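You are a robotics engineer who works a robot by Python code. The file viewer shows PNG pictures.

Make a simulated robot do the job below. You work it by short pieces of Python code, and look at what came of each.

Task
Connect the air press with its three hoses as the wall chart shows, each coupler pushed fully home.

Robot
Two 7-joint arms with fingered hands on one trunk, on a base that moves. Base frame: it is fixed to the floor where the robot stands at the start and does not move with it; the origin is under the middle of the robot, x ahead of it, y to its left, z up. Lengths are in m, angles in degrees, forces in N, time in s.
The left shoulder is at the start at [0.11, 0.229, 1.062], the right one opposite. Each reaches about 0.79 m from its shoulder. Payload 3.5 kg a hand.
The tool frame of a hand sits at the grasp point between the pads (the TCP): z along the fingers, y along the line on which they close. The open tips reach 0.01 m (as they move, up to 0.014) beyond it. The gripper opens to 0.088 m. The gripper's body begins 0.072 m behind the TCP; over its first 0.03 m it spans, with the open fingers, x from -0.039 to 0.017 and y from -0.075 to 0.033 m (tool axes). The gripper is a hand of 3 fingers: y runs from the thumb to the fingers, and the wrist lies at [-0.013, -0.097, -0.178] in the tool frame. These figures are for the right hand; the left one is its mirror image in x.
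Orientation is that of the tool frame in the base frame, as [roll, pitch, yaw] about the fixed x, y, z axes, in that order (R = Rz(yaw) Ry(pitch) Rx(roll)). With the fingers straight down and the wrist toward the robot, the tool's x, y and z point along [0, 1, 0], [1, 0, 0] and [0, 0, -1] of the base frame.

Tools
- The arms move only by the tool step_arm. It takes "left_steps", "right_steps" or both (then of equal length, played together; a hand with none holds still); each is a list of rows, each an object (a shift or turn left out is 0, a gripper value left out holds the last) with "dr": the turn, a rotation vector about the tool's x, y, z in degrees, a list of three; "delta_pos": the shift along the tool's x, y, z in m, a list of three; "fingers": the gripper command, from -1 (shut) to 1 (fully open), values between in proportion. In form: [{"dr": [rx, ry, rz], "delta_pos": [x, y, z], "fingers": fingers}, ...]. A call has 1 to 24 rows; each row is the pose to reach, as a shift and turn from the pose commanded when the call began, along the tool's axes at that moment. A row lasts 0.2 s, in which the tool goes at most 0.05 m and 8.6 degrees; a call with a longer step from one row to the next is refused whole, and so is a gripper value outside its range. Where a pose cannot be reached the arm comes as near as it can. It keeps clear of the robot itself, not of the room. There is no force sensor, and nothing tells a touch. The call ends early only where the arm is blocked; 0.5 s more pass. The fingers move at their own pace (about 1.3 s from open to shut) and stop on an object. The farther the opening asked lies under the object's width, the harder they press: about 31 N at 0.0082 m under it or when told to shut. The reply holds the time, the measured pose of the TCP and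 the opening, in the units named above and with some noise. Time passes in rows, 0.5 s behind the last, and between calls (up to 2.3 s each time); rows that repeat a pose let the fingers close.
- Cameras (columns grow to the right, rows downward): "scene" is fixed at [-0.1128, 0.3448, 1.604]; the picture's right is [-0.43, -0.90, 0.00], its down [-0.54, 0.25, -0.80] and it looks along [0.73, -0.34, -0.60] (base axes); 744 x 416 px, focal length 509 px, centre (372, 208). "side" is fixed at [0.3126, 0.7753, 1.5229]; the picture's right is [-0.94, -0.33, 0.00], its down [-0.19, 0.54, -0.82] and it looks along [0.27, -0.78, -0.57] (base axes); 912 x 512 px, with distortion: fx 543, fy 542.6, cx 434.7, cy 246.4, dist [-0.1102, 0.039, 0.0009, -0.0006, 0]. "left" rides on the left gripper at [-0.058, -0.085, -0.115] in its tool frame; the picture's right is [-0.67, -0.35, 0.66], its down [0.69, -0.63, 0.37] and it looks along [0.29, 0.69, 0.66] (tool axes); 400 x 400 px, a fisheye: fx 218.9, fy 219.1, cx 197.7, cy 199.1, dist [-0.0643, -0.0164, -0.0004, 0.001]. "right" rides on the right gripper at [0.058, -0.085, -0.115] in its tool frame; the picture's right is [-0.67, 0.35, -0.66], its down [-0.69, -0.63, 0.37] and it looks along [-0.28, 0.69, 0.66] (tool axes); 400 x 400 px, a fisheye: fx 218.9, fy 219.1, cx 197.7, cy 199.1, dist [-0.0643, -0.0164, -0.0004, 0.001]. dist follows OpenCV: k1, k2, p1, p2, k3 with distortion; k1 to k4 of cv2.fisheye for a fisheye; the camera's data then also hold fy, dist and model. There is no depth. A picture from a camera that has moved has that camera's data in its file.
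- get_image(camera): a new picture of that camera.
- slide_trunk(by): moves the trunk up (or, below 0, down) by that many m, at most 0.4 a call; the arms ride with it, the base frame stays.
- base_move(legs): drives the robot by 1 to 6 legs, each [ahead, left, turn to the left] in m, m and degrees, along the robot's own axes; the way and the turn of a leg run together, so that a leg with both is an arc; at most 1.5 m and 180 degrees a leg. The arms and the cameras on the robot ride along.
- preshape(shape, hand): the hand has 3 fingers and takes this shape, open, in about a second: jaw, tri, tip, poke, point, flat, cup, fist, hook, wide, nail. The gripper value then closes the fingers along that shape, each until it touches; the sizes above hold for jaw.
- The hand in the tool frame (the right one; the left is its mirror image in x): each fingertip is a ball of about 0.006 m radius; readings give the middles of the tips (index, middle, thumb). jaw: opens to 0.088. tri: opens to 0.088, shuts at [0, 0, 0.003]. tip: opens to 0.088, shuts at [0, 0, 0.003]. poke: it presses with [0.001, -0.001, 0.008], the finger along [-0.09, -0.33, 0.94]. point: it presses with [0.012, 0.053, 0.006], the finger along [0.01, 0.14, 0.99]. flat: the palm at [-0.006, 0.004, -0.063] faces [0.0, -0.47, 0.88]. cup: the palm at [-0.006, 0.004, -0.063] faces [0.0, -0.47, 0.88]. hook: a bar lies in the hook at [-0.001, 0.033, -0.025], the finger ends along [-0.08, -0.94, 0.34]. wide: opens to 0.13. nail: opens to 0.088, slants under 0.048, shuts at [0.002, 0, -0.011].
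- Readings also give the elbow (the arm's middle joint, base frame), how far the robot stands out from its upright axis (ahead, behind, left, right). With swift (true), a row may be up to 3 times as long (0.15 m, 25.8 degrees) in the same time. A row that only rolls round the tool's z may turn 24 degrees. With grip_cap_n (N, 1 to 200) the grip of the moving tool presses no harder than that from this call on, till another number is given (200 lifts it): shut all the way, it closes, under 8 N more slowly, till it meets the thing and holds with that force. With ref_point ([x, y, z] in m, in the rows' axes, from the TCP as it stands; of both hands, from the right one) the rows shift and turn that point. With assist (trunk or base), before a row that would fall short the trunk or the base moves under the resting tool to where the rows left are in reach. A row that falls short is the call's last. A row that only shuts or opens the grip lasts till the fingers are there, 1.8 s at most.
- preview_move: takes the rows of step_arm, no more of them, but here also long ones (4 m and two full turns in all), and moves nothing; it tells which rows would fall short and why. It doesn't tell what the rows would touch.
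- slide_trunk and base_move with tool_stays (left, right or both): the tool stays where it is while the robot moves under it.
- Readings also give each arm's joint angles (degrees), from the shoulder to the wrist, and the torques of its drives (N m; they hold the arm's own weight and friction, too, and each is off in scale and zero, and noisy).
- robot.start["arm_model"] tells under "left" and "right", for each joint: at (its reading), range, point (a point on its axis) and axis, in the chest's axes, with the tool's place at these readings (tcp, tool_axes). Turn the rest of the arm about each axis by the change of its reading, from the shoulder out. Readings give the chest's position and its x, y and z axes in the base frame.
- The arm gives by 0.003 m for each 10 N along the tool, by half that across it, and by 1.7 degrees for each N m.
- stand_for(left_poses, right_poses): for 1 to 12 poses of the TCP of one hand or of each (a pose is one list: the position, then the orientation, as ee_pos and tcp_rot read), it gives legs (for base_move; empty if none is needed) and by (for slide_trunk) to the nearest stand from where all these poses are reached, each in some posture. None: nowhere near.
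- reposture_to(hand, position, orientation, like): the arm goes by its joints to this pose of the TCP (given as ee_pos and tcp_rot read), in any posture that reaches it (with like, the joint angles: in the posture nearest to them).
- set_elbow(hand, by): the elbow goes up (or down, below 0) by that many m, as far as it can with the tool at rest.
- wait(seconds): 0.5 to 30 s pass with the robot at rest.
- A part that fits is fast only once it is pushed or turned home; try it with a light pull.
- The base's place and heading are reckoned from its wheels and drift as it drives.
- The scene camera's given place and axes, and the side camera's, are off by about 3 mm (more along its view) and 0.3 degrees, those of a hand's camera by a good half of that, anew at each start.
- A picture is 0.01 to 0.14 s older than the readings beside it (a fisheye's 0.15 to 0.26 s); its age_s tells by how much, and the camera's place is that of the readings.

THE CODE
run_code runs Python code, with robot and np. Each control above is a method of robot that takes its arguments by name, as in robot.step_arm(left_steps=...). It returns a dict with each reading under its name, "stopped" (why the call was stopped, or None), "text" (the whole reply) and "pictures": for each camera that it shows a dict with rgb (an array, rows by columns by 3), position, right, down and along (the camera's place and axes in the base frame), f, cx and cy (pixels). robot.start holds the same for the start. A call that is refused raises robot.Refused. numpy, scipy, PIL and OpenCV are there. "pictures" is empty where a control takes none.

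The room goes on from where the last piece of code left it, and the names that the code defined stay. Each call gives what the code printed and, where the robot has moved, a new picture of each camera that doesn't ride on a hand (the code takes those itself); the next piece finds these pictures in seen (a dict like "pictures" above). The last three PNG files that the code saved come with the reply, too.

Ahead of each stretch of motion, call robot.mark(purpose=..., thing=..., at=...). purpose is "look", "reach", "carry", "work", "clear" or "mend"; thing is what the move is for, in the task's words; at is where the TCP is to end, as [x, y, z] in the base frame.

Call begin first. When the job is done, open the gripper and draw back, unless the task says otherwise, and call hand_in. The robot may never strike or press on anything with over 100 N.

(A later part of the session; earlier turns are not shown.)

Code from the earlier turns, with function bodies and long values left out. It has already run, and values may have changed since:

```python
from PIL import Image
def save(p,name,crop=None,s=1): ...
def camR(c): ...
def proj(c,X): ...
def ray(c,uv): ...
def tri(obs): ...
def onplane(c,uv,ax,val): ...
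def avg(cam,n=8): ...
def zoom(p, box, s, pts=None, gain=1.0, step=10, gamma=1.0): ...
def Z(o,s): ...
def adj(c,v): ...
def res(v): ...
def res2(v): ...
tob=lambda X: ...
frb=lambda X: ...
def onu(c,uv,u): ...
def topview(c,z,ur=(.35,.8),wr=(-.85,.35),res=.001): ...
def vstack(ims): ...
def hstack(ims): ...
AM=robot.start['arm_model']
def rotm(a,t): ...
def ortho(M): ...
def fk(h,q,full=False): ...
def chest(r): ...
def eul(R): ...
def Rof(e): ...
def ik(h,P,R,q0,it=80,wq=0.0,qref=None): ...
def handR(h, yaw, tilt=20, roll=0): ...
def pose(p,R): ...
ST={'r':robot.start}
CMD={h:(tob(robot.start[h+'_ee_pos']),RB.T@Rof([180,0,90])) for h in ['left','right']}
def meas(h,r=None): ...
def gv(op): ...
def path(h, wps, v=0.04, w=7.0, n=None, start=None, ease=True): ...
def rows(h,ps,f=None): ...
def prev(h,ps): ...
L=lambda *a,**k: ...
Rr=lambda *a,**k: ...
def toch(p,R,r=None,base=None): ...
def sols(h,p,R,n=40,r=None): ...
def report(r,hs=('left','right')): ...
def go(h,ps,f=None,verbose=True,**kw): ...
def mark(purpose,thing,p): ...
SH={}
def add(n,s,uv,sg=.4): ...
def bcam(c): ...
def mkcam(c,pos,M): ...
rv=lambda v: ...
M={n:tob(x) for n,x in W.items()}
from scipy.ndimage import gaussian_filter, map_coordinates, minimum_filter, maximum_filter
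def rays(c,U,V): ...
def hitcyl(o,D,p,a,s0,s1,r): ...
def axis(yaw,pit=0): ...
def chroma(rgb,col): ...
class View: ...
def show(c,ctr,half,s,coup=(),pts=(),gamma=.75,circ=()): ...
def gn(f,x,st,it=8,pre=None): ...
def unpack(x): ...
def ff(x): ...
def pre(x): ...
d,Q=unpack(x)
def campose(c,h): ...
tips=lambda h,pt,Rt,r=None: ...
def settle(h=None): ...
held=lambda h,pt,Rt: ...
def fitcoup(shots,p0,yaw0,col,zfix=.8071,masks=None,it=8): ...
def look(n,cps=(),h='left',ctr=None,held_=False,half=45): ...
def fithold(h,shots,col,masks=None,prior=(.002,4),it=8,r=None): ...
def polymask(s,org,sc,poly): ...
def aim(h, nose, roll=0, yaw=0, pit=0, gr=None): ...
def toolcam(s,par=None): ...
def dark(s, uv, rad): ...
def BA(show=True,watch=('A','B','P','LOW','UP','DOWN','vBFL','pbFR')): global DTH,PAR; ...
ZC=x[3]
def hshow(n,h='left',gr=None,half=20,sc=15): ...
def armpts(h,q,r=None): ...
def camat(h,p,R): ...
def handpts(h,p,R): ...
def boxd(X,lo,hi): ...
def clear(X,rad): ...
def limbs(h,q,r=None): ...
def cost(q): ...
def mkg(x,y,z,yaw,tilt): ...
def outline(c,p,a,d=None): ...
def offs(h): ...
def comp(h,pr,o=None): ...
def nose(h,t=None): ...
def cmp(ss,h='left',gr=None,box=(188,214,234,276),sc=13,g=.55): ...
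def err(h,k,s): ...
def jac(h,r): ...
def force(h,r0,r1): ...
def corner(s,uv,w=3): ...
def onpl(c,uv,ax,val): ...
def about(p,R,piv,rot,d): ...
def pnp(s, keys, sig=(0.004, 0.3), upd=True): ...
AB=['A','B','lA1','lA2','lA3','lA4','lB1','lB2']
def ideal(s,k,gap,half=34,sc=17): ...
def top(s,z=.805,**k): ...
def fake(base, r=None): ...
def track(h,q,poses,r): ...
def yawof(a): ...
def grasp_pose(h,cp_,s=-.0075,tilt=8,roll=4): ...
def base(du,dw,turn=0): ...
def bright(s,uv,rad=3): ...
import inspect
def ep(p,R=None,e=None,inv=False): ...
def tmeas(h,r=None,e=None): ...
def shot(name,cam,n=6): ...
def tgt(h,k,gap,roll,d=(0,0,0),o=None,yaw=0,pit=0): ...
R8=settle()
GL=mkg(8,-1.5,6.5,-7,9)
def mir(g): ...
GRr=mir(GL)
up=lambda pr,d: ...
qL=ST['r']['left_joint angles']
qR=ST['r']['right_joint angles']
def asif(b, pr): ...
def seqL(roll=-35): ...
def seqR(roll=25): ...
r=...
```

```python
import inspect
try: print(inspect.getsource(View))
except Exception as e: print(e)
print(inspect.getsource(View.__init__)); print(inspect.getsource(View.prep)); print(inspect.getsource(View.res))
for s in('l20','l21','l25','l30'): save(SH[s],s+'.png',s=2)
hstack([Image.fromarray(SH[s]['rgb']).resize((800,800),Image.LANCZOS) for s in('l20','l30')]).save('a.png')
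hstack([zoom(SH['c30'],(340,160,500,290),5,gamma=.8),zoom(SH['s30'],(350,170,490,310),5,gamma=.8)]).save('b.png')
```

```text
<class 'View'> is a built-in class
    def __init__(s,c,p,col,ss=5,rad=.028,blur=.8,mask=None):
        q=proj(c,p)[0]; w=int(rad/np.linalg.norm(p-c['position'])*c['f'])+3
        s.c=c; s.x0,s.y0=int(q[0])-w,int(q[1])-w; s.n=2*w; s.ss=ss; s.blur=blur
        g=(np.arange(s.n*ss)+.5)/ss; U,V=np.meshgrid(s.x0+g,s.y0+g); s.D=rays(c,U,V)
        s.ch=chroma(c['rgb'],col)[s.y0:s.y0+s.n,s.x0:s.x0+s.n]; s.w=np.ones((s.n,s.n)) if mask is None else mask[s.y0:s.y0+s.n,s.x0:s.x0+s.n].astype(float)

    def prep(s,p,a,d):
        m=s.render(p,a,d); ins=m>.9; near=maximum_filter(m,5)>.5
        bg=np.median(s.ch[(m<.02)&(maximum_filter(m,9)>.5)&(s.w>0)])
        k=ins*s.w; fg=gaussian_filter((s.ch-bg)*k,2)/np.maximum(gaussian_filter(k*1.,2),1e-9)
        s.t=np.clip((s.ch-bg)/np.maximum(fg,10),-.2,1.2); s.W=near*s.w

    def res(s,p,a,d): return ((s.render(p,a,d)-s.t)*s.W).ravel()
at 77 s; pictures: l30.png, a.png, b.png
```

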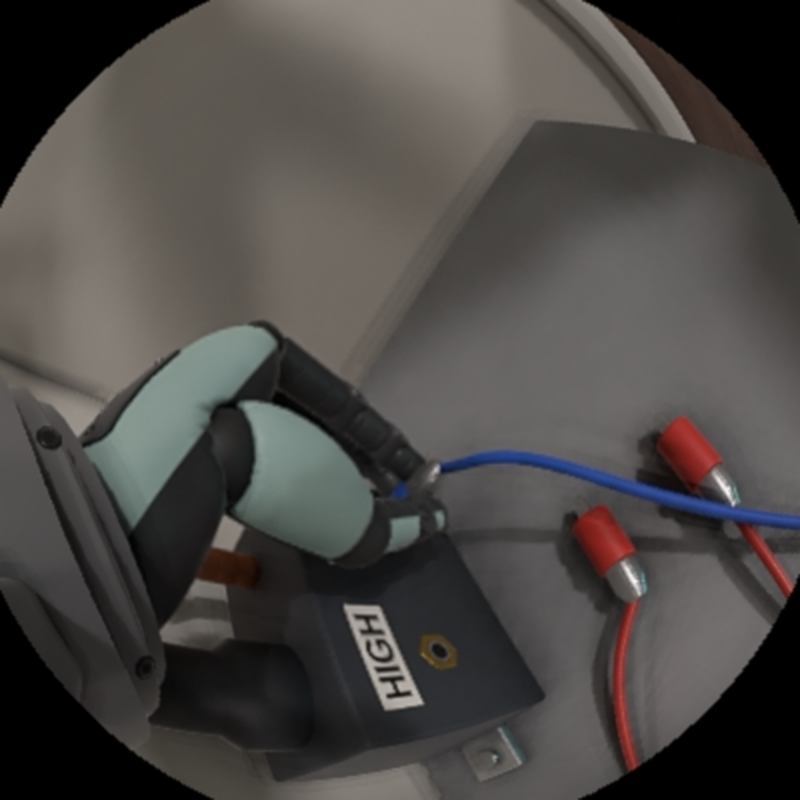

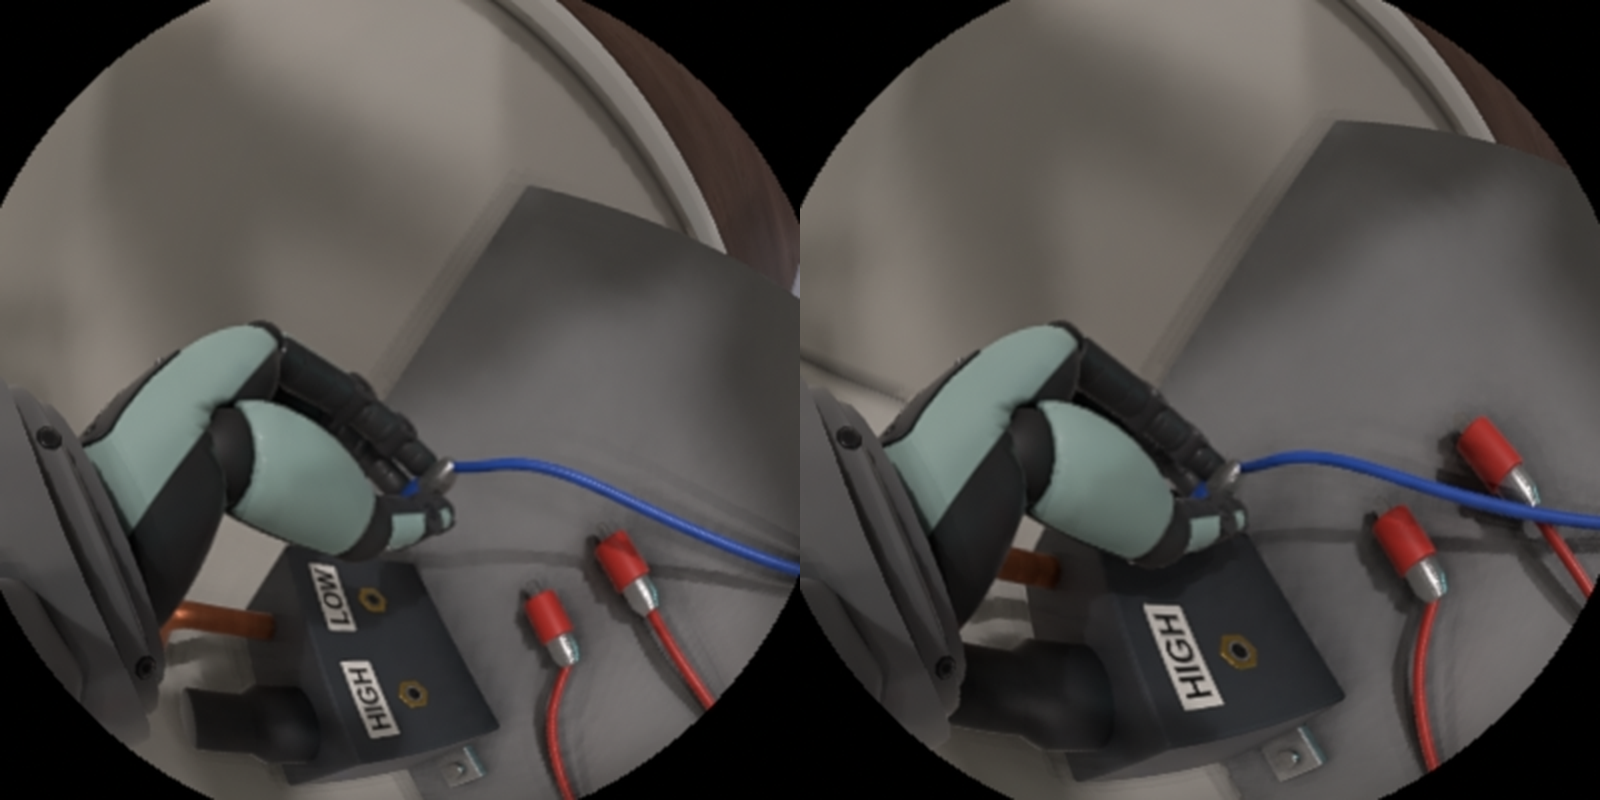

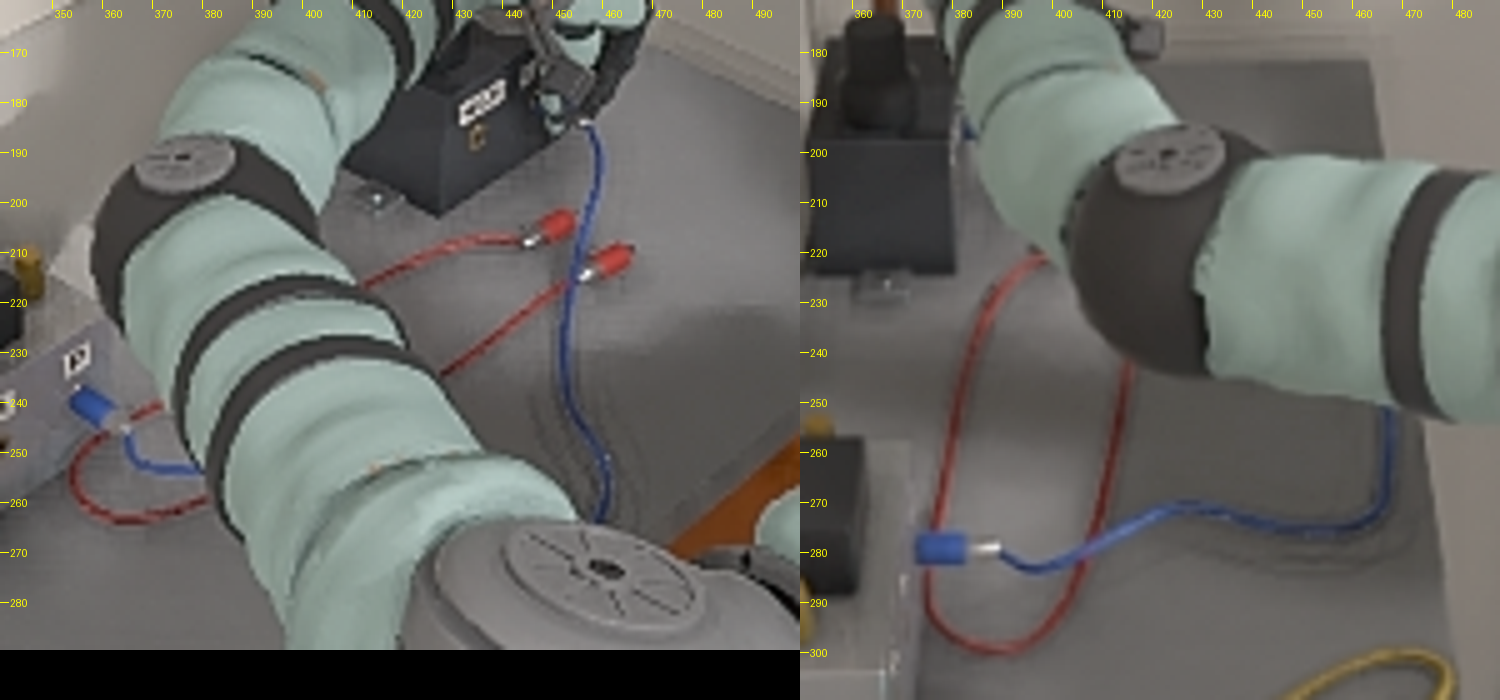

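```python
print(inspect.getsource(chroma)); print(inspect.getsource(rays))
Q['R1']=fitcoup(['l20','l21','c20'],[.616,-.552,.808],-90,'r',zfix=ZC); Q['R2']=fitcoup(['l20','c20'],[.578,-.549,.808],-90,'r',zfix=ZC)
print(Q['R1'],Q['R2'])
shot('r30','right')
def ridge(s,col,thr=25):
    ch=chroma(SH[s]['rgb'],col); return ch
from scipy.ndimage import map_coordinates, gaussian_filter
def hose3(s_ref,uvs,others,col,zr=(.80,.87)):
    c=toolcam(s_ref)[0]; out=[]
    CH={s:gaussian_filter(chroma(SH[s]['rgb'],col),.7) for s in others}
    for uv in uvs:
        d=rays(c,np.array([uv[0]]),np.array([uv[1]]))[0]; zs=np.arange(zr[0],zr[1],.0005); X=c['position']+np.outer((zs-c['position'][2])/d[2],d); sc=0
        for s in others:
            q=proj(toolcam(s)[0],X)-.5; sc=sc+map_coordinates(CH[s],[q[:,1],q[:,0]],order=1)
        out.append(np.r_[X[sc.argmax()],sc.max()])
    return np.array(out)
ch=gaussian_filter(chroma(SH['c30']['rgb'],'b'),.6); uvs=[]
for y in range(188,262,5):
    x=445+ch[y,445:468].argmax(); w=np.clip(ch[y,x-2:x+3]-ch[y,x]*.3,0,None); uvs.append(((w*np.arange(x-2,x+3)).sum()/w.sum()+.5,y+.5))
H=hose3('c30',uvs,['l30'],'b'); print(H)
save(SH['r30'],'a.png',s=2)
hstack([show(toolcam(s)[0],[.597,-.55,.808],hf,sc,[Q['R1'],Q['R2']]) for s,hf,sc in(('l20',50,7),('l30',70,5))]).save('b.png')
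```

```text
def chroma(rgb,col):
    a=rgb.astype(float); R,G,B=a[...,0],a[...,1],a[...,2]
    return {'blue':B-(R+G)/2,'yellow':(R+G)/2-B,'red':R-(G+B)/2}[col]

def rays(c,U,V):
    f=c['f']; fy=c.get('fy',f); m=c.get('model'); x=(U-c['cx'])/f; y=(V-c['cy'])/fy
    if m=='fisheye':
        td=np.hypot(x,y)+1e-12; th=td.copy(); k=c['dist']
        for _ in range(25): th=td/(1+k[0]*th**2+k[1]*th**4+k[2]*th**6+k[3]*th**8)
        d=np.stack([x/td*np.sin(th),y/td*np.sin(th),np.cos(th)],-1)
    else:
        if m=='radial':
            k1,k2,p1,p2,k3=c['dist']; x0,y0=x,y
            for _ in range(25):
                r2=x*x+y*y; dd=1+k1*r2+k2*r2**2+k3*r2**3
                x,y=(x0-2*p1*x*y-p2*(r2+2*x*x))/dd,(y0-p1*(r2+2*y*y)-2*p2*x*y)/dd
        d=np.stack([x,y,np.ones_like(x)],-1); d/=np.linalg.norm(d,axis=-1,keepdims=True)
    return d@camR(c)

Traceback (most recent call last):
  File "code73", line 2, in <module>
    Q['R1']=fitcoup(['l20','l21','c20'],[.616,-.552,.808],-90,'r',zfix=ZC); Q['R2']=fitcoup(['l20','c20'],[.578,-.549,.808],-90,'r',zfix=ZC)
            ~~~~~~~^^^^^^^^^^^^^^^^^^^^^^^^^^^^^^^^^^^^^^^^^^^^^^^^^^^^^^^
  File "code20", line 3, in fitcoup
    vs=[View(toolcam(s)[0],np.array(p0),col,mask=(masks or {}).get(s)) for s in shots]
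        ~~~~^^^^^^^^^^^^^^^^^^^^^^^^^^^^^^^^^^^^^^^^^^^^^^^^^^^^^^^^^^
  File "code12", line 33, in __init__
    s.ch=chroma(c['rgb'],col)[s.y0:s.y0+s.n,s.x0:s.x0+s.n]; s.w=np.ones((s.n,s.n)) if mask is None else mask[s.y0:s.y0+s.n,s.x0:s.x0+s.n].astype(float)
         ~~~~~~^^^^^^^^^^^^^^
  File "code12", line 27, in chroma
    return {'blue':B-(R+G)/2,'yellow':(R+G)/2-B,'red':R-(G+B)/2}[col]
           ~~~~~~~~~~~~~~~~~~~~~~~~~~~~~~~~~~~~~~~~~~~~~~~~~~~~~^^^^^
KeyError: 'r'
at 77 s; pictures: none, as the robot has not moved
```

```python
Q['R1']=fitcoup(['l20','l21','c20'],[.616,-.552,.808],-90,'red',zfix=ZC); Q['R2']=fitcoup(['l20','c20'],[.578,-.549,.808],-90,'red',zfix=ZC)
print(Q['R1'],Q['R2'])
shot('r30','right')
from scipy.ndimage import map_coordinates, gaussian_filter
def hose3(s_ref,uvs,others,col,zr=(.80,.87)):
    c=toolcam(s_ref)[0]; out=[]
    CH={s:gaussian_filter(chroma(SH[s]['rgb'],col),.7) for s in others}
    for uv in uvs:
        d=rays(c,np.array([uv[0]]),np.array([uv[1]]))[0]; zs=np.arange(zr[0],zr[1],.0005); X=c['position']+np.outer((zs-c['position'][2])/d[2],d); sc=0
        for s in others:
            q=proj(toolcam(s)[0],X)-.5; sc=sc+map_coordinates(CH[s],[q[:,1],q[:,0]],order=1)
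        out.append(np.r_[X[sc.argmax()],sc.max()])
    return np.array(out)
ch=gaussian_filter(chroma(SH['c30']['rgb'],'blue'),.6); uvs=[]
for y in range(188,262,5):
    x=445+ch[y,445:468].argmax(); w=np.clip(ch[y,x-2:x+3]-ch[y,x]*.3,0,None); uvs.append(((w*np.arange(x-2,x+3)).sum()/w.sum()+.5,y+.5))
print(np.c_[hose3('c30',uvs,['l30'],'blue'),hose3('c30',uvs,['r30'],'blue')])
save(SH['r30'],'a.png',s=2)
hstack([show(toolcam(s)[0],[.597,-.55,.808],hf,sc,[Q['R1'],Q['R2']]) for s,hf,sc in(('l20',50,7),('l30',70,5))]).save('b.png')
```

```text
fit [  0.617   -0.5505 -96.645 ] [0.     0.     0.1284]
fit [  0.5787  -0.546  -96.9426] [0.     0.     0.1431]
(array([ 0.617 , -0.5505,  0.8079]), array([-0.1157, -0.9933,  0.    ])) (array([ 0.5787, -0.546 ,  0.8079]), array([-0.1209, -0.9927,  0.    ]))
[[ 0.6072 -0.5653  0.858  82.7544  0.6147 -0.5772  0.8485 20.5043]
 [ 0.6119 -0.58    0.8325 81.311   0.5926 -0.5493  0.8575 28.5794]
 [ 0.6035 -0.5645  0.8285 80.2605  0.5827 -0.5315  0.856  30.9033]
 [ 0.5983 -0.5531  0.821  81.0125  0.5756 -0.5173  0.8515 29.3056]
 [ 0.5921 -0.5401  0.815  80.3053  0.5735 -0.5108  0.8405 27.9974]
 [ 0.5817 -0.5207  0.815  78.5255  0.5806 -0.519   0.8165 28.2447]
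 [ 0.5768 -0.5126  0.806  77.772   0.5687 -0.5     0.8175 26.54  ]
 [ 0.5691 -0.4986  0.802  67.2514  0.5705 -0.5008  0.8    24.0976]
 [ 0.5591 -0.4839  0.8     0.      0.5504 -0.4701  0.813  21.5413]
 [ 0.5474 -0.468   0.8     0.      0.5438 -0.4623  0.8055 19.9017]
 [ 0.535  -0.4535  0.8     0.      0.5295 -0.4448  0.8085 17.916 ]
 [ 0.5204 -0.4417  0.8     0.      0.5082 -0.4222  0.8195 15.9412]
 [ 0.504  -0.4323  0.8     0.      0.4882 -0.4065  0.826  13.4767]
 [ 0.4894 -0.4217  0.8     0.      0.4789 -0.4041  0.818  24.9345]
 [ 0.4784 -0.4084  0.8     0.      0.4758 -0.404   0.8045 18.0525]]
origin (241, 244) scale 7
origin (253, 177) scale 5
at 77 s; pictures: a.png, b.png
```

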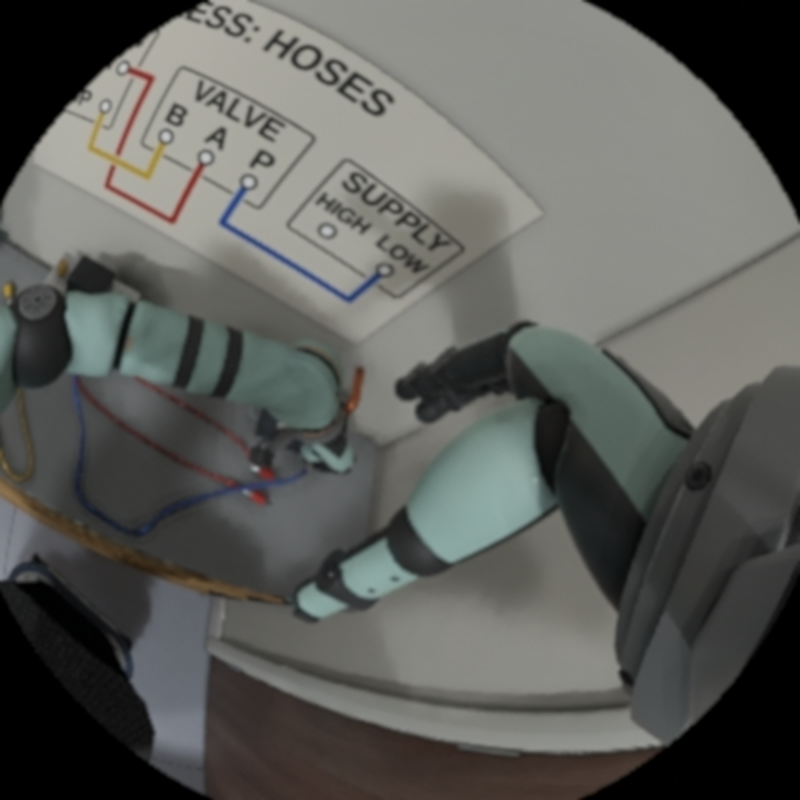

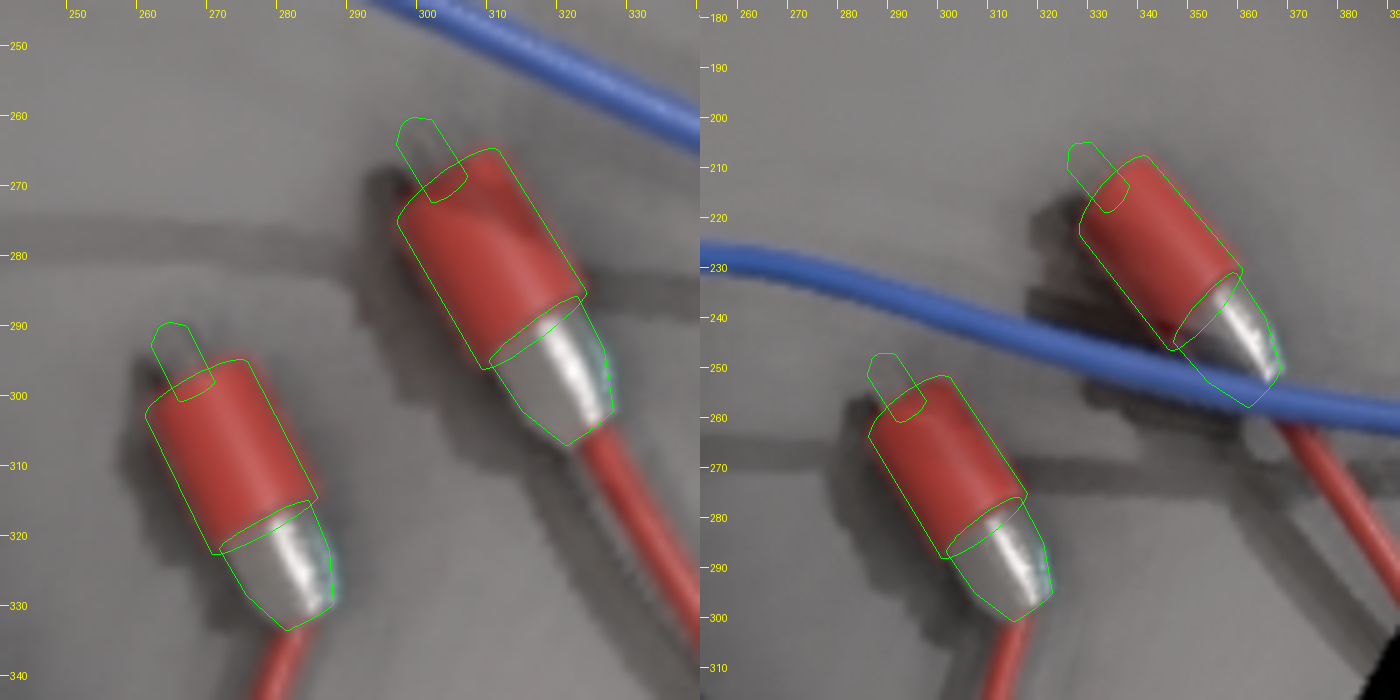

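```python
p0,Rc=CMD['left']; O=(np.array([-.003,.001,.002]),np.eye(3))
def T(h,p,R,o=None): return comp(h,ep(p,R,inv=True),o or O)
tp=lambda p:(ep(p,inv=True)[0]-O[0],Rc)
mark('clear','blue hose: let go of the coupler',[.617,-.598,.826])
ps=[(p0+[.004,.001,0],Rc)]*2+path('left',[tp([.640,-.602,.830]),tp([.617,-.598,.826])],v=.012,start=(p0+[.004,.001,0],Rc))
print(len(ps))
r=go('left',ps,gv(.021),grip_cap_n=5); settle()
shot('l31','left'); shot('c31','scene')
c,(pt,Rt)=toolcam('l31')
hstack([show(c,pt,70,5,pts=list(tips('left',pt,Rt))),show(toolcam('c31')[0],pt,28,12,pts=list(tips('left',pt,Rt)))]).save('a.png')
```

```text
8
left t 78.8 tcp [ 0.6147 -0.5971  0.827 ] err mm [-3.6 -0.8  3. ] rot err [ 0.2 -0.1 -0.2] open 0.0219 
  q [95.4, 21.0, -66.8, 66.4, 95.6, -56.5, -0.7] elbow [ 0.557 -0.198  1.   ] tq [13.87, 2.88, 6.2, 0.64, 0.06, 0.42, -0.01] 
  tips [[-0.0049, 0.0166, 0.0022], [0.0094, 0.0163, 0.0027], [0.0008, -0.0183, 0.0029]]
origin (138, 173) scale 5
origin (435, 163) scale 12
at 79 s; pictures: scene, side, a.png
```

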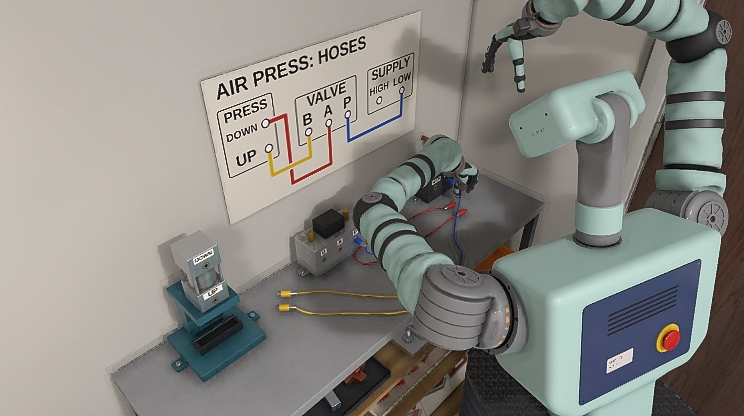

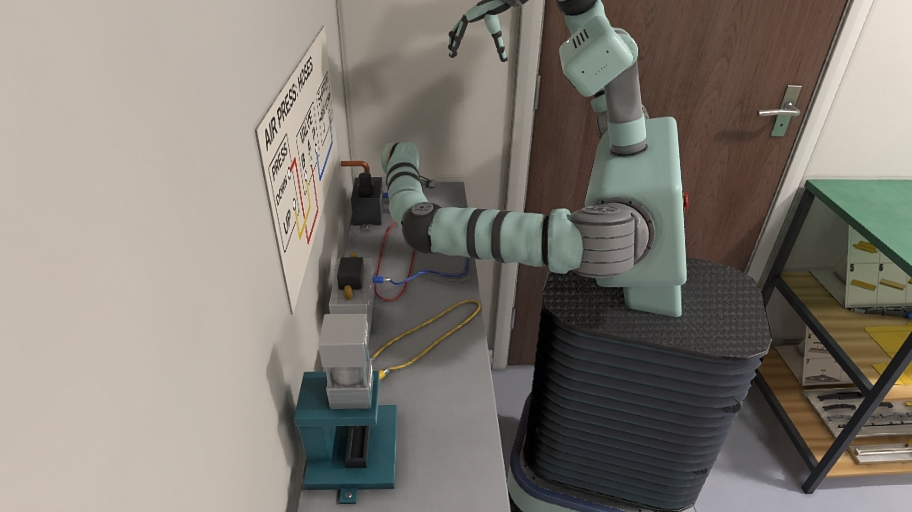

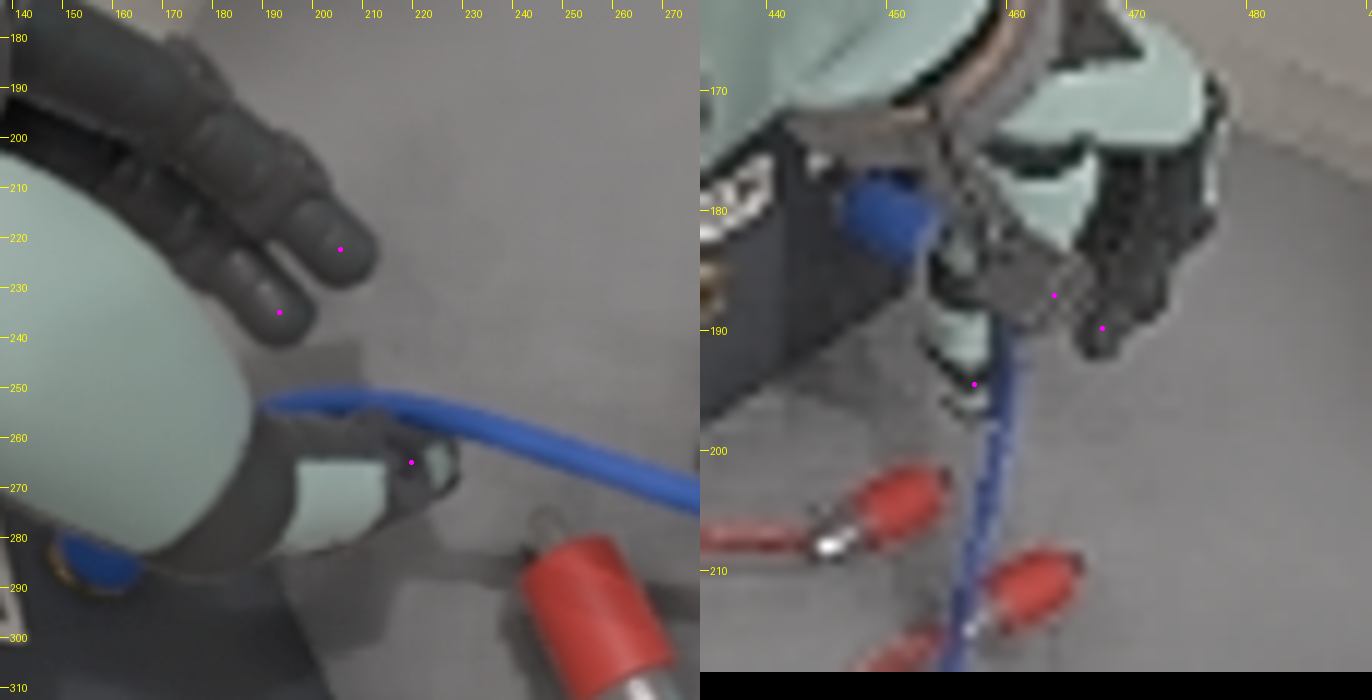

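```python
p0,Rc=CMD['left']
mark('work','blue hose: lay it clear of the red couplers',[.53,-.602,.819])
ps=[(p0,Rc)]+path('left',[tp([.595,-.604,.842]),tp([.555,-.604,.842]),tp([.532,-.602,.820])],v=.02)
print(len(ps))
r=go('left',ps,gv(.003)); settle(); force('left',R8,ST['r'])
shot('l32','left'); shot('c32','scene')
c,(pt,Rt)=toolcam('l32')
hstack([show(c,pt,110,3,pts=list(tips('left',pt,Rt))),show(toolcam('c32')[0],pt+[.03,.05,0],55,6,pts=list(tips('left',pt,Rt)))]).save('a.png')
```

```text
8
left t 81.9 tcp [ 0.5296 -0.5987  0.8194] err mm [-3.6  1.3  1.4] rot err [ 0.3 -0.1 -0.1] open 0.0032 
  q [96.6, 21.5, -72.9, 83.0, 82.4, -55.6, 22.5] elbow [ 0.555 -0.198  1.005] tq [13.22, 2.46, 6.56, 0.35, 0.07, 0.49, 0.0] 
  tips [[-0.0054, 0.0078, 0.0038], [0.0103, 0.0067, 0.0025], [0.0009, -0.0083, 0.0013]]
dtau [-1.53 -1.02  1.28 -0.11 -0.06  0.    0.  ] force at tcp [-0.2  0.4 -0.3] resid [-1.73 -1.03  1.09 -0.06 -0.01 -0.06  0.  ] wrench [-0.18  2.18 -0.42 -0.34 -0.01 -0.  ]
origin (98, 133) scale 3
origin (414, 155) scale 6
at 82 s; pictures: scene, side, a.png
```

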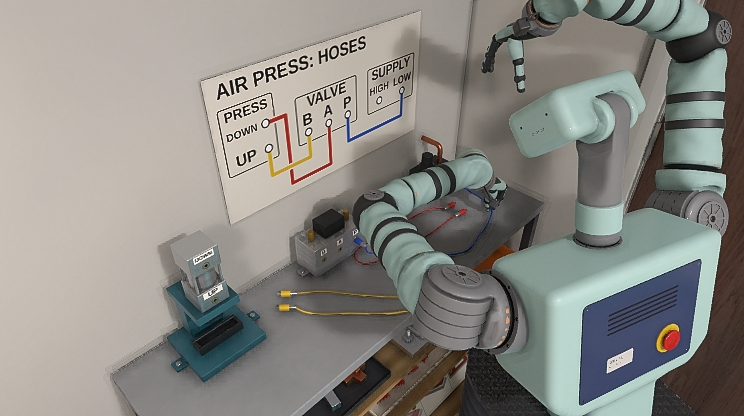

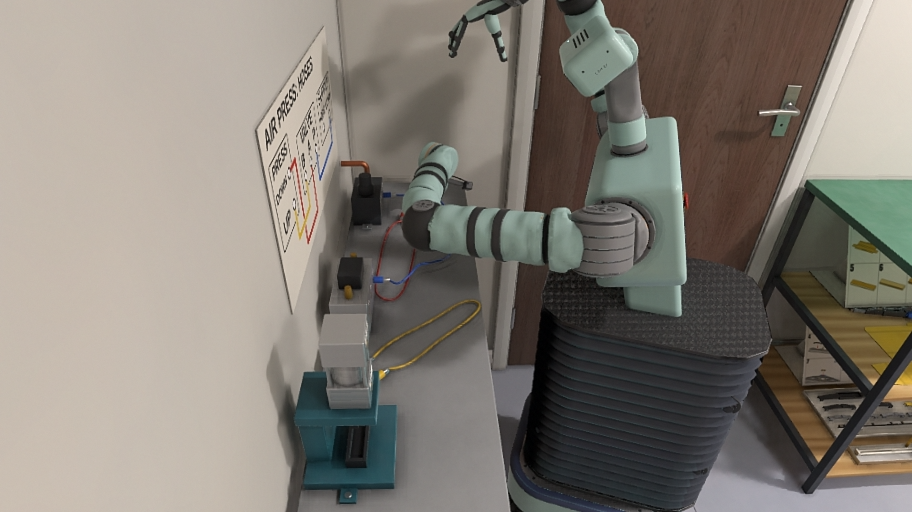

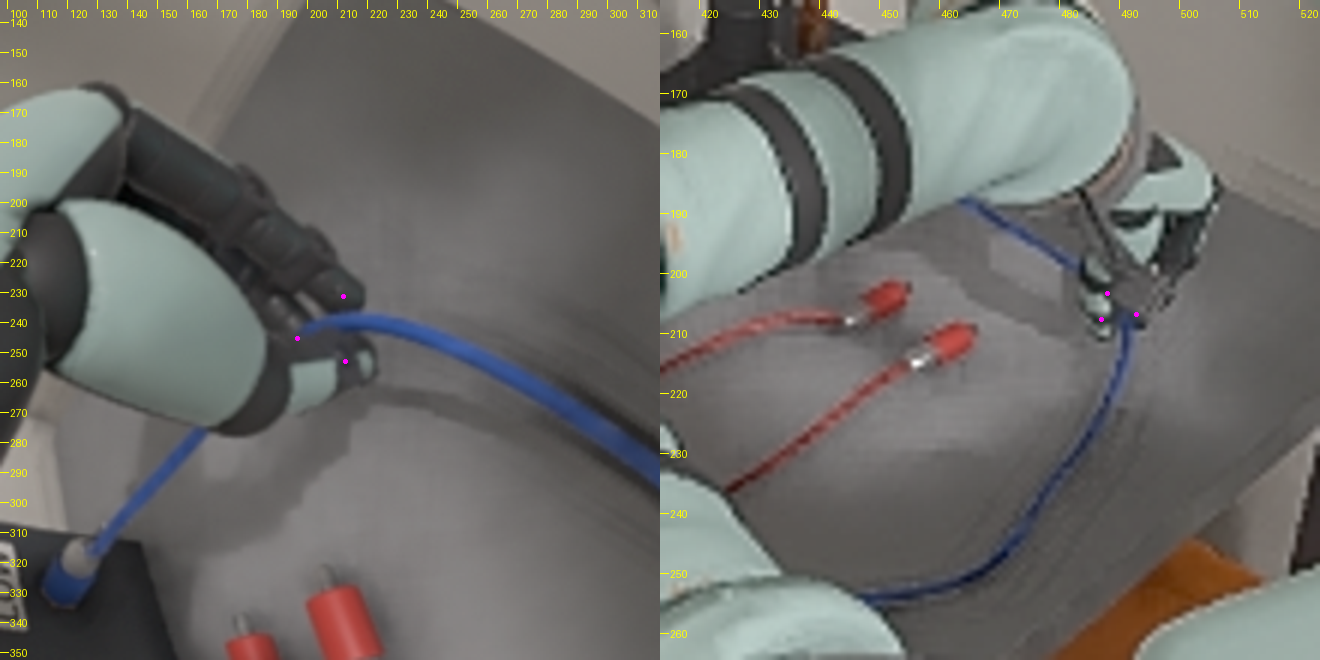

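```python
p0,Rc=CMD['left']
gp=grasp_pose('left',Q['Y1'],s=-.008); hv=T('left',gp[0]+[0,0,.04],gp[1])
wps=[(p0+[.0,.002,.045],Rc),(np.array([.55,-.50,.93]),Rc),(np.array([.585,-.22,.945]),handR('left',25,8,-4)),(hv[0]+[-.015,-.01,.05],hv[1]),hv]
ps=path('left',wps,v=.045); print(len(ps))
q=ST['r']['left_joint angles']
for p,R in ps:
    q,e=ik('left',*toch(p,R),q); X,rad=limbs('left',q); print(p.round(3),q.round(),'%.3f %.3f'%(e,clear(X,rad).min()),clear(X,rad).argmin())
prev('left',ps)
```

```text
19
[ 0.533 -0.6    0.827] [ 97.  21. -72.  82.  84. -56.  21.] 0.000 0.006 0
[ 0.533 -0.599  0.853] [100.  23. -71.  83.  87. -58.  22.] 0.000 0.031 0
[ 0.535 -0.587  0.884] [102.  26. -70.  86.  91. -61.  23.] 0.000 0.063 0
[ 0.541 -0.552  0.912] [103.  33. -68.  94.  94. -63.  25.] 0.000 0.090 0
[ 0.549 -0.509  0.928] [102.  41. -66. 102.  98. -64.  25.] 0.000 0.107 0
[ 0.554 -0.471  0.933] [101.  48. -65. 108.  99. -64.  25.] 0.000 0.112 7
[ 0.558 -0.432  0.937] [ 99.  56. -64. 115. 100. -65.  28.] 0.000 0.077 7
[ 0.562 -0.391  0.94 ] [ 98.  64. -63. 122.  99. -65.  32.] 0.000 0.050 7
[ 0.566 -0.348  0.942] [ 96.  72. -62. 128.  99. -65.  37.] 0.000 0.042 7
[ 0.571 -0.306  0.944] [ 95.  81. -61. 133.  99. -64.  40.] 0.000 0.058 7
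[ 0.577 -0.265  0.945] [ 93.  90. -60. 137. 100. -62.  41.] 0.000 0.089 8
[ 0.584 -0.226  0.945] [ 90.  99. -60. 139. 100. -59.  40.] 0.000 0.073 1
[ 0.595 -0.185  0.943] [ 87. 108. -60. 140. 101. -55.  37.] 0.000 0.056 1
[ 0.613 -0.142  0.935] [ 84. 115. -63. 139.  99. -50.  34.] 0.000 0.032 1
[ 0.633 -0.102  0.923] [ 81. 120. -66. 136.  97. -45.  33.] 0.000 0.006 1
[ 0.651 -0.073  0.907] [ 79. 121. -70. 132.  94. -40.  31.] 0.000 0.021 1
[ 0.665 -0.06   0.884] [ 77. 119. -73. 129.  89. -35.  29.] 0.000 0.023 1
[ 0.672 -0.056  0.858] [ 75. 117. -76. 128.  82. -31.  31.] 0.000 0.022 2
[ 0.674 -0.055  0.848] [ 74. 116. -77. 127.  79. -30.  33.] 0.000 0.019 2
every row is in reach
left fingertips at the last pose, as now bent (base frame): [[0.653, 0.179, 0.848], [0.657, 0.193, 0.851], [0.64, 0.19, 0.85]]
at 82 s; pictures: scene, side
```

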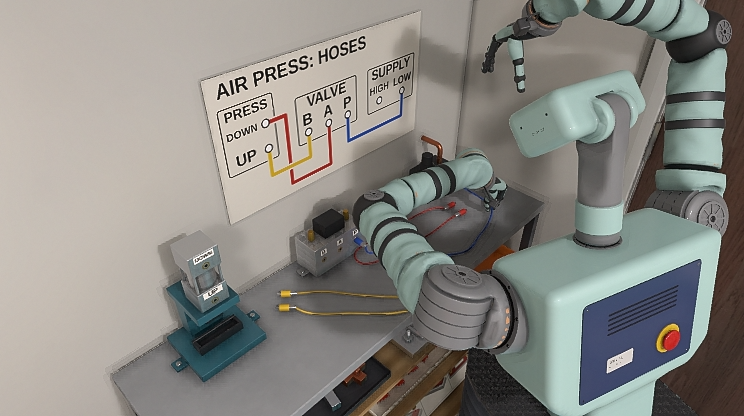

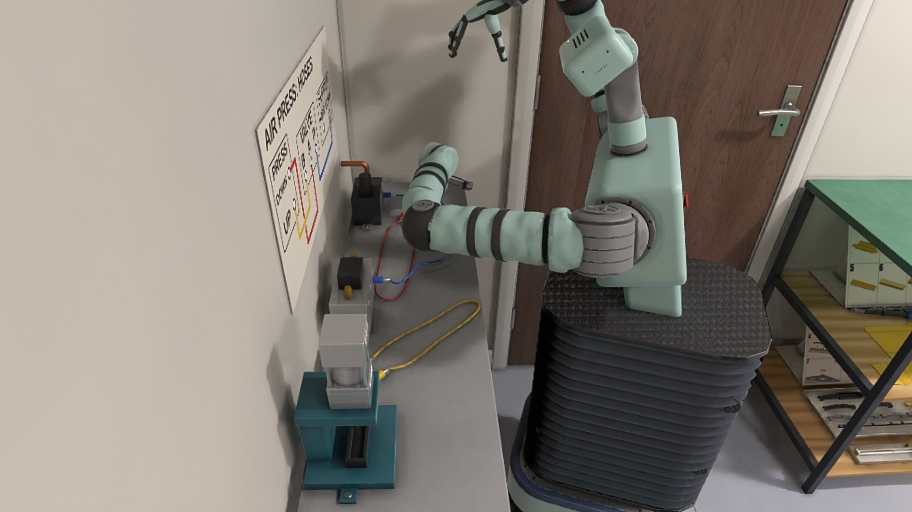

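```python
mark('clear','blue hose',[.535,-.59,.88])
wps=[(p0+[.0,.002,.045],Rc),(np.array([.55,-.50,.93]),Rc),(np.array([.588,-.22,.945]),handR('left',22,8,-4)),(hv[0]+[-.035,-.012,.07],handR('left',42,8,-4)),hv]
ps=path('left',wps,v=.045); print(len(ps))
r=go('left',[(p0,Rc)]+ps[:3],gv(.022),verbose=False)
mark('reach','yellow hose coupler',gp[0])
r=go('left',ps[3:],gv(.022)); settle(); report(ST['r'],['left'])
shot('l33','left'); shot('c33','scene'); shot('s33','side')
c,(pt,Rt)=toolcam('l33')
save(SH['l33'],'a.png',s=2)
show(c,Q['Y1'][0],60,7,[Q['Y1'],Q['Y2']],list(tips('left',pt,Rt))+[M[k] for k in AB]).save('b.png'); print(AB)
```

```text
20
left t 88.6 tcp [ 0.6706 -0.0541  0.853 ] err mm [-3.1  1.   4.6] rot err [ 0.3  0.2 -0.4] open 0.0206 
  q [73.2, 117.2, -74.9, 127.8, 81.4, -31.1, 31.2] elbow [0.39  0.19  1.143] tq [4.35, 5.51, 5.57, -1.13, -0.16, 0.36, 0.05] 
  tips [[-0.0051, 0.0158, 0.0041], [0.0099, 0.0165, 0.0029], [0.0, -0.0172, 0.002]]
left t 89.1 tcp [ 0.6707 -0.0541  0.853 ] err mm [-3.   1.   4.6] rot err [ 0.3  0.2 -0.4] open 0.0206 
  q [73.2, 117.2, -74.9, 127.8, 81.4, -31.1, 31.2] elbow [0.39  0.19  1.143] tq [3.83, 5.93, 5.37, -1.04, -0.11, 0.39, 0.03] 
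  tips [[-0.0051, 0.0158, 0.0041], [0.0099, 0.0165, 0.0029], [0.0, -0.0172, 0.002]]
origin (181, 198) scale 7
['A', 'B', 'lA1', 'lA2', 'lA3', 'lA4', 'lB1', 'lB2']
at 89 s; pictures: scene, side, a.png, b.png
```

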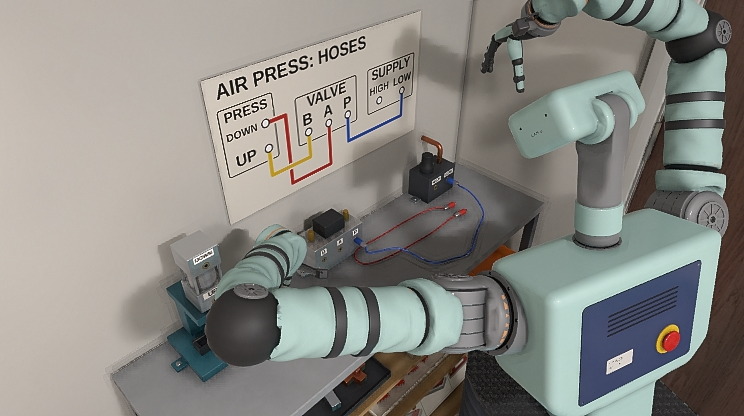

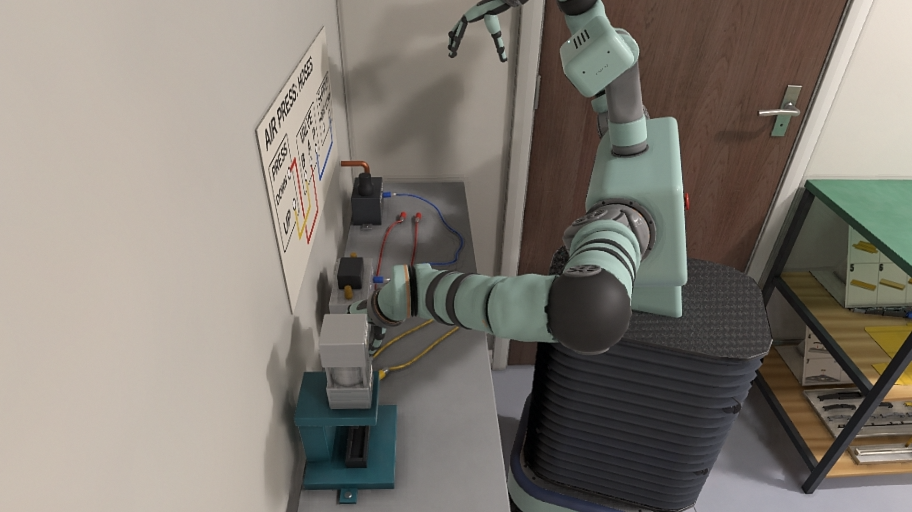

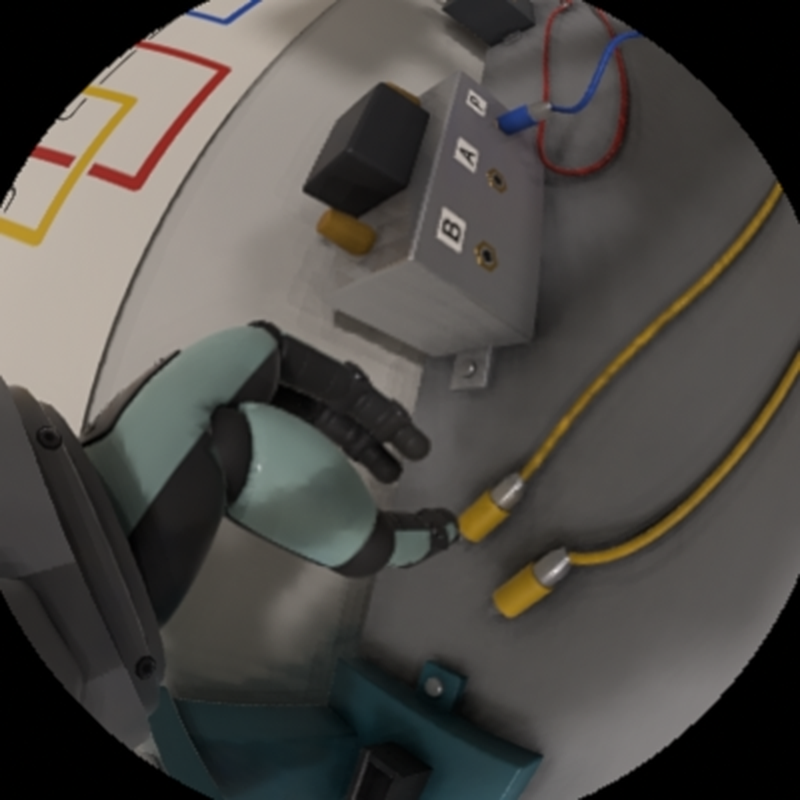

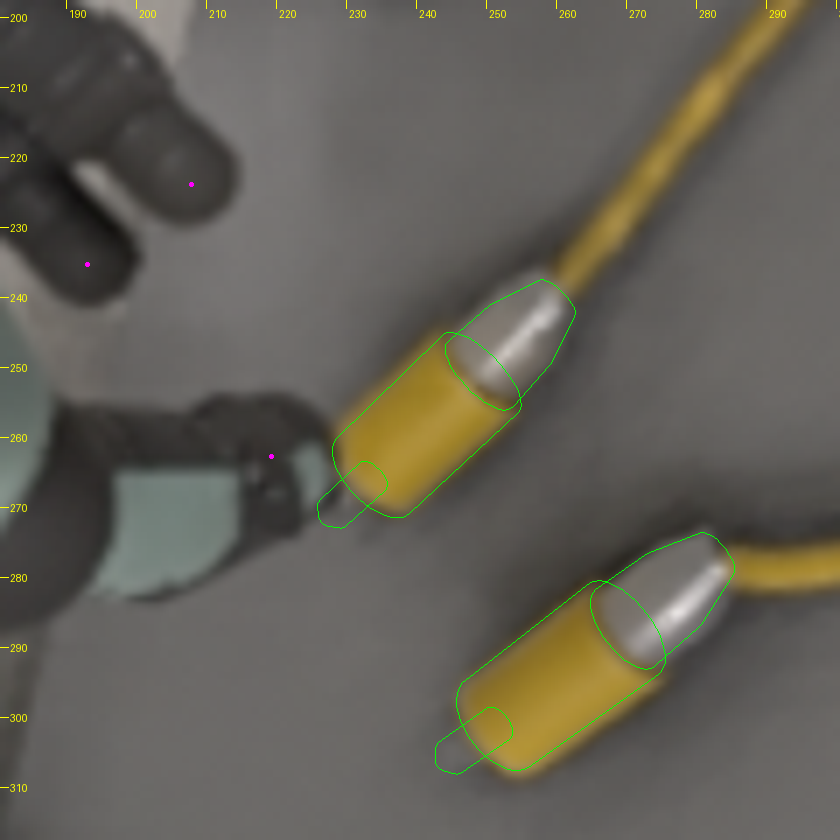

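```python
pnp('l33',AB)
y1=fitcoup(['l33'],Q['Y1'][0],48,'yellow',zfix=ZC); y2=fitcoup(['l33'],Q['Y2'][0],47,'yellow',zfix=ZC)
print(toolcam('l33')[1][0],tmeas('left')[0],meas('left')[0])
c,(pt,Rt)=toolcam('l33')
show(c,M['B'],50,8,pts=[M[k] for k in AB+['P','vTFL','vBFL','vbolt']]).save('a.png')
```

```text
pnp l33 [-0.3  2.3  0.1] [-0.01 -0.   -0.  ] cost 2.9
fit [ 0.6752 -0.0489 47.1058] [0.     0.     0.1667]
fit [ 0.6464 -0.0222 47.4305] [0.     0.     0.1328]
[ 0.6704 -0.0544  0.8532] [ 0.6708 -0.0567  0.8531] [ 0.6707 -0.0541  0.853 ]
origin (193, 78) scale 8
at 89 s; pictures: a.png
```

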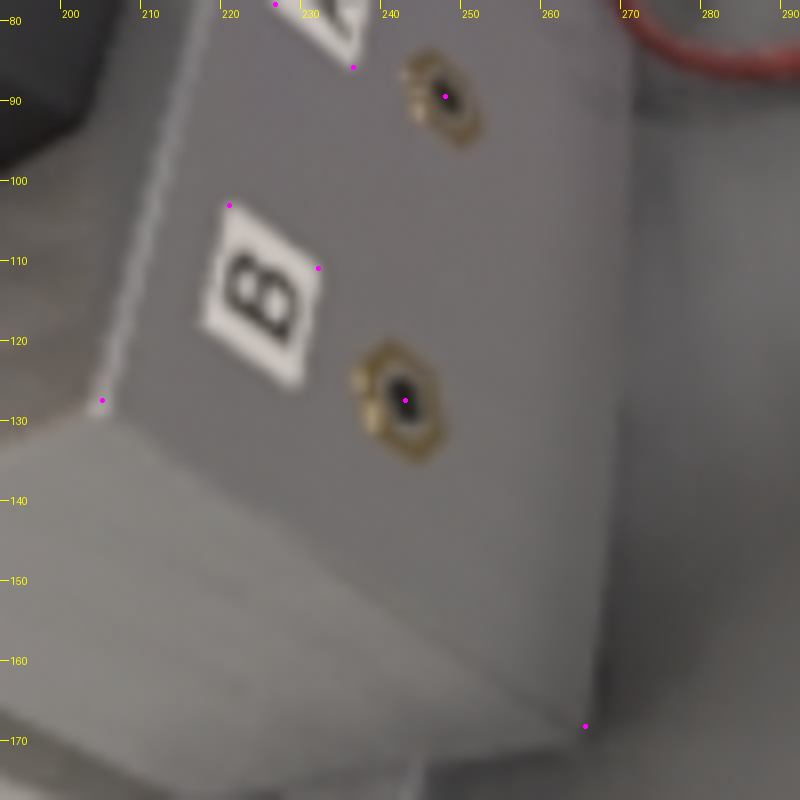

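```python
c=toolcam('l33')[0]
def onu(c,uv,u): d=rays(c,np.array([uv[0]]),np.array([uv[1]]))[0]; return c['position']+d*(u-c['position'][0])/d[0]
for k,uv in(('lB3',(217.6,118.5)),('lB4',(230,126.8))):
    q=corner('l33',uv); M[k]=onu(c,q,M['lB1'][0]); print(k,q,M[k])
print([M[k].round(4) for k in('lB1','lB2','lA1','lA2','lA3','lA4','vTFL','vBFL','vbolt')])
def rel(h,s,pr):
    pt,Rt=toolcam(s)[1]; pc,Rc_=SH[s]['cmd'][h]; return np.array(pr[0])-(pt-pc),pr[1]@(Rt.T@Rc_)
Q['Y1'],Q['Y2']=y1,y2
gp=grasp_pose('left',y1,s=-.008); g=rel('left','l33',gp)
ps=path('left',[g],v=.012); print(len(ps))
r=go('left',ps,gv(.022)); settle()
shot('l34','left'); pnp('l34',AB+['lB3','lB4']); c,(pt,Rt)=toolcam('l34'); print('err',(pt-gp[0])*1000,meas('left')[0]); print('in tool',Rt.T@(y1[0]-pt)*1000,Rt.T@y1[1])
show(c,pt,45,9,[y1],list(tips('left',pt,Rt))).save('a.png')
```

```text
lB3 [217.6 118.5] [ 0.6699 -0.147   0.8695]
lB4 [230.2102 126.3525] [ 0.6699 -0.1478  0.8555]
[array([ 0.6699, -0.1633,  0.8688]), array([ 0.67  , -0.1637,  0.8557]), array([ 0.67  , -0.2118,  0.8685]), array([ 0.67  , -0.212 ,  0.8555]), array([ 0.67  , -0.1958,  0.8557]), array([ 0.67  , -0.1959,  0.8686]), array([ 0.6698, -0.1326,  0.8781]), array([ 0.6697, -0.1326,  0.8021]), array([ 0.7047, -0.1202,  0.805 ])]
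6
left t 90.7 tcp [ 0.671  -0.0547  0.8102] err mm [-2.6  1.3  4.5] rot err [0.5 0.1 0. ] open 0.0216 
  q [69.2, 113.1, -78.3, 126.8, 64.0, -26.1, 42.5] elbow [0.406 0.187 1.13 ] tq [3.18, 4.84, 3.73, -0.56, 0.02, 0.12, 0.09] 
  tips [[-0.0051, 0.0158, 0.0041], [0.0099, 0.0165, 0.0029], [0.0012, -0.0168, 0.0016]]
pnp l34 [-1.   1.6  1.2] [-0.06 -0.01  0.  ] cost 5.2
err [-0.1938 -0.9405  1.4993] [ 0.6711 -0.0552  0.8107]
in tool [ 8.1736 -1.5114  5.2128] [0.9898 0.0075 0.1424]
origin (163, 198) scale 9
at 91 s; pictures: scene, side, a.png
```

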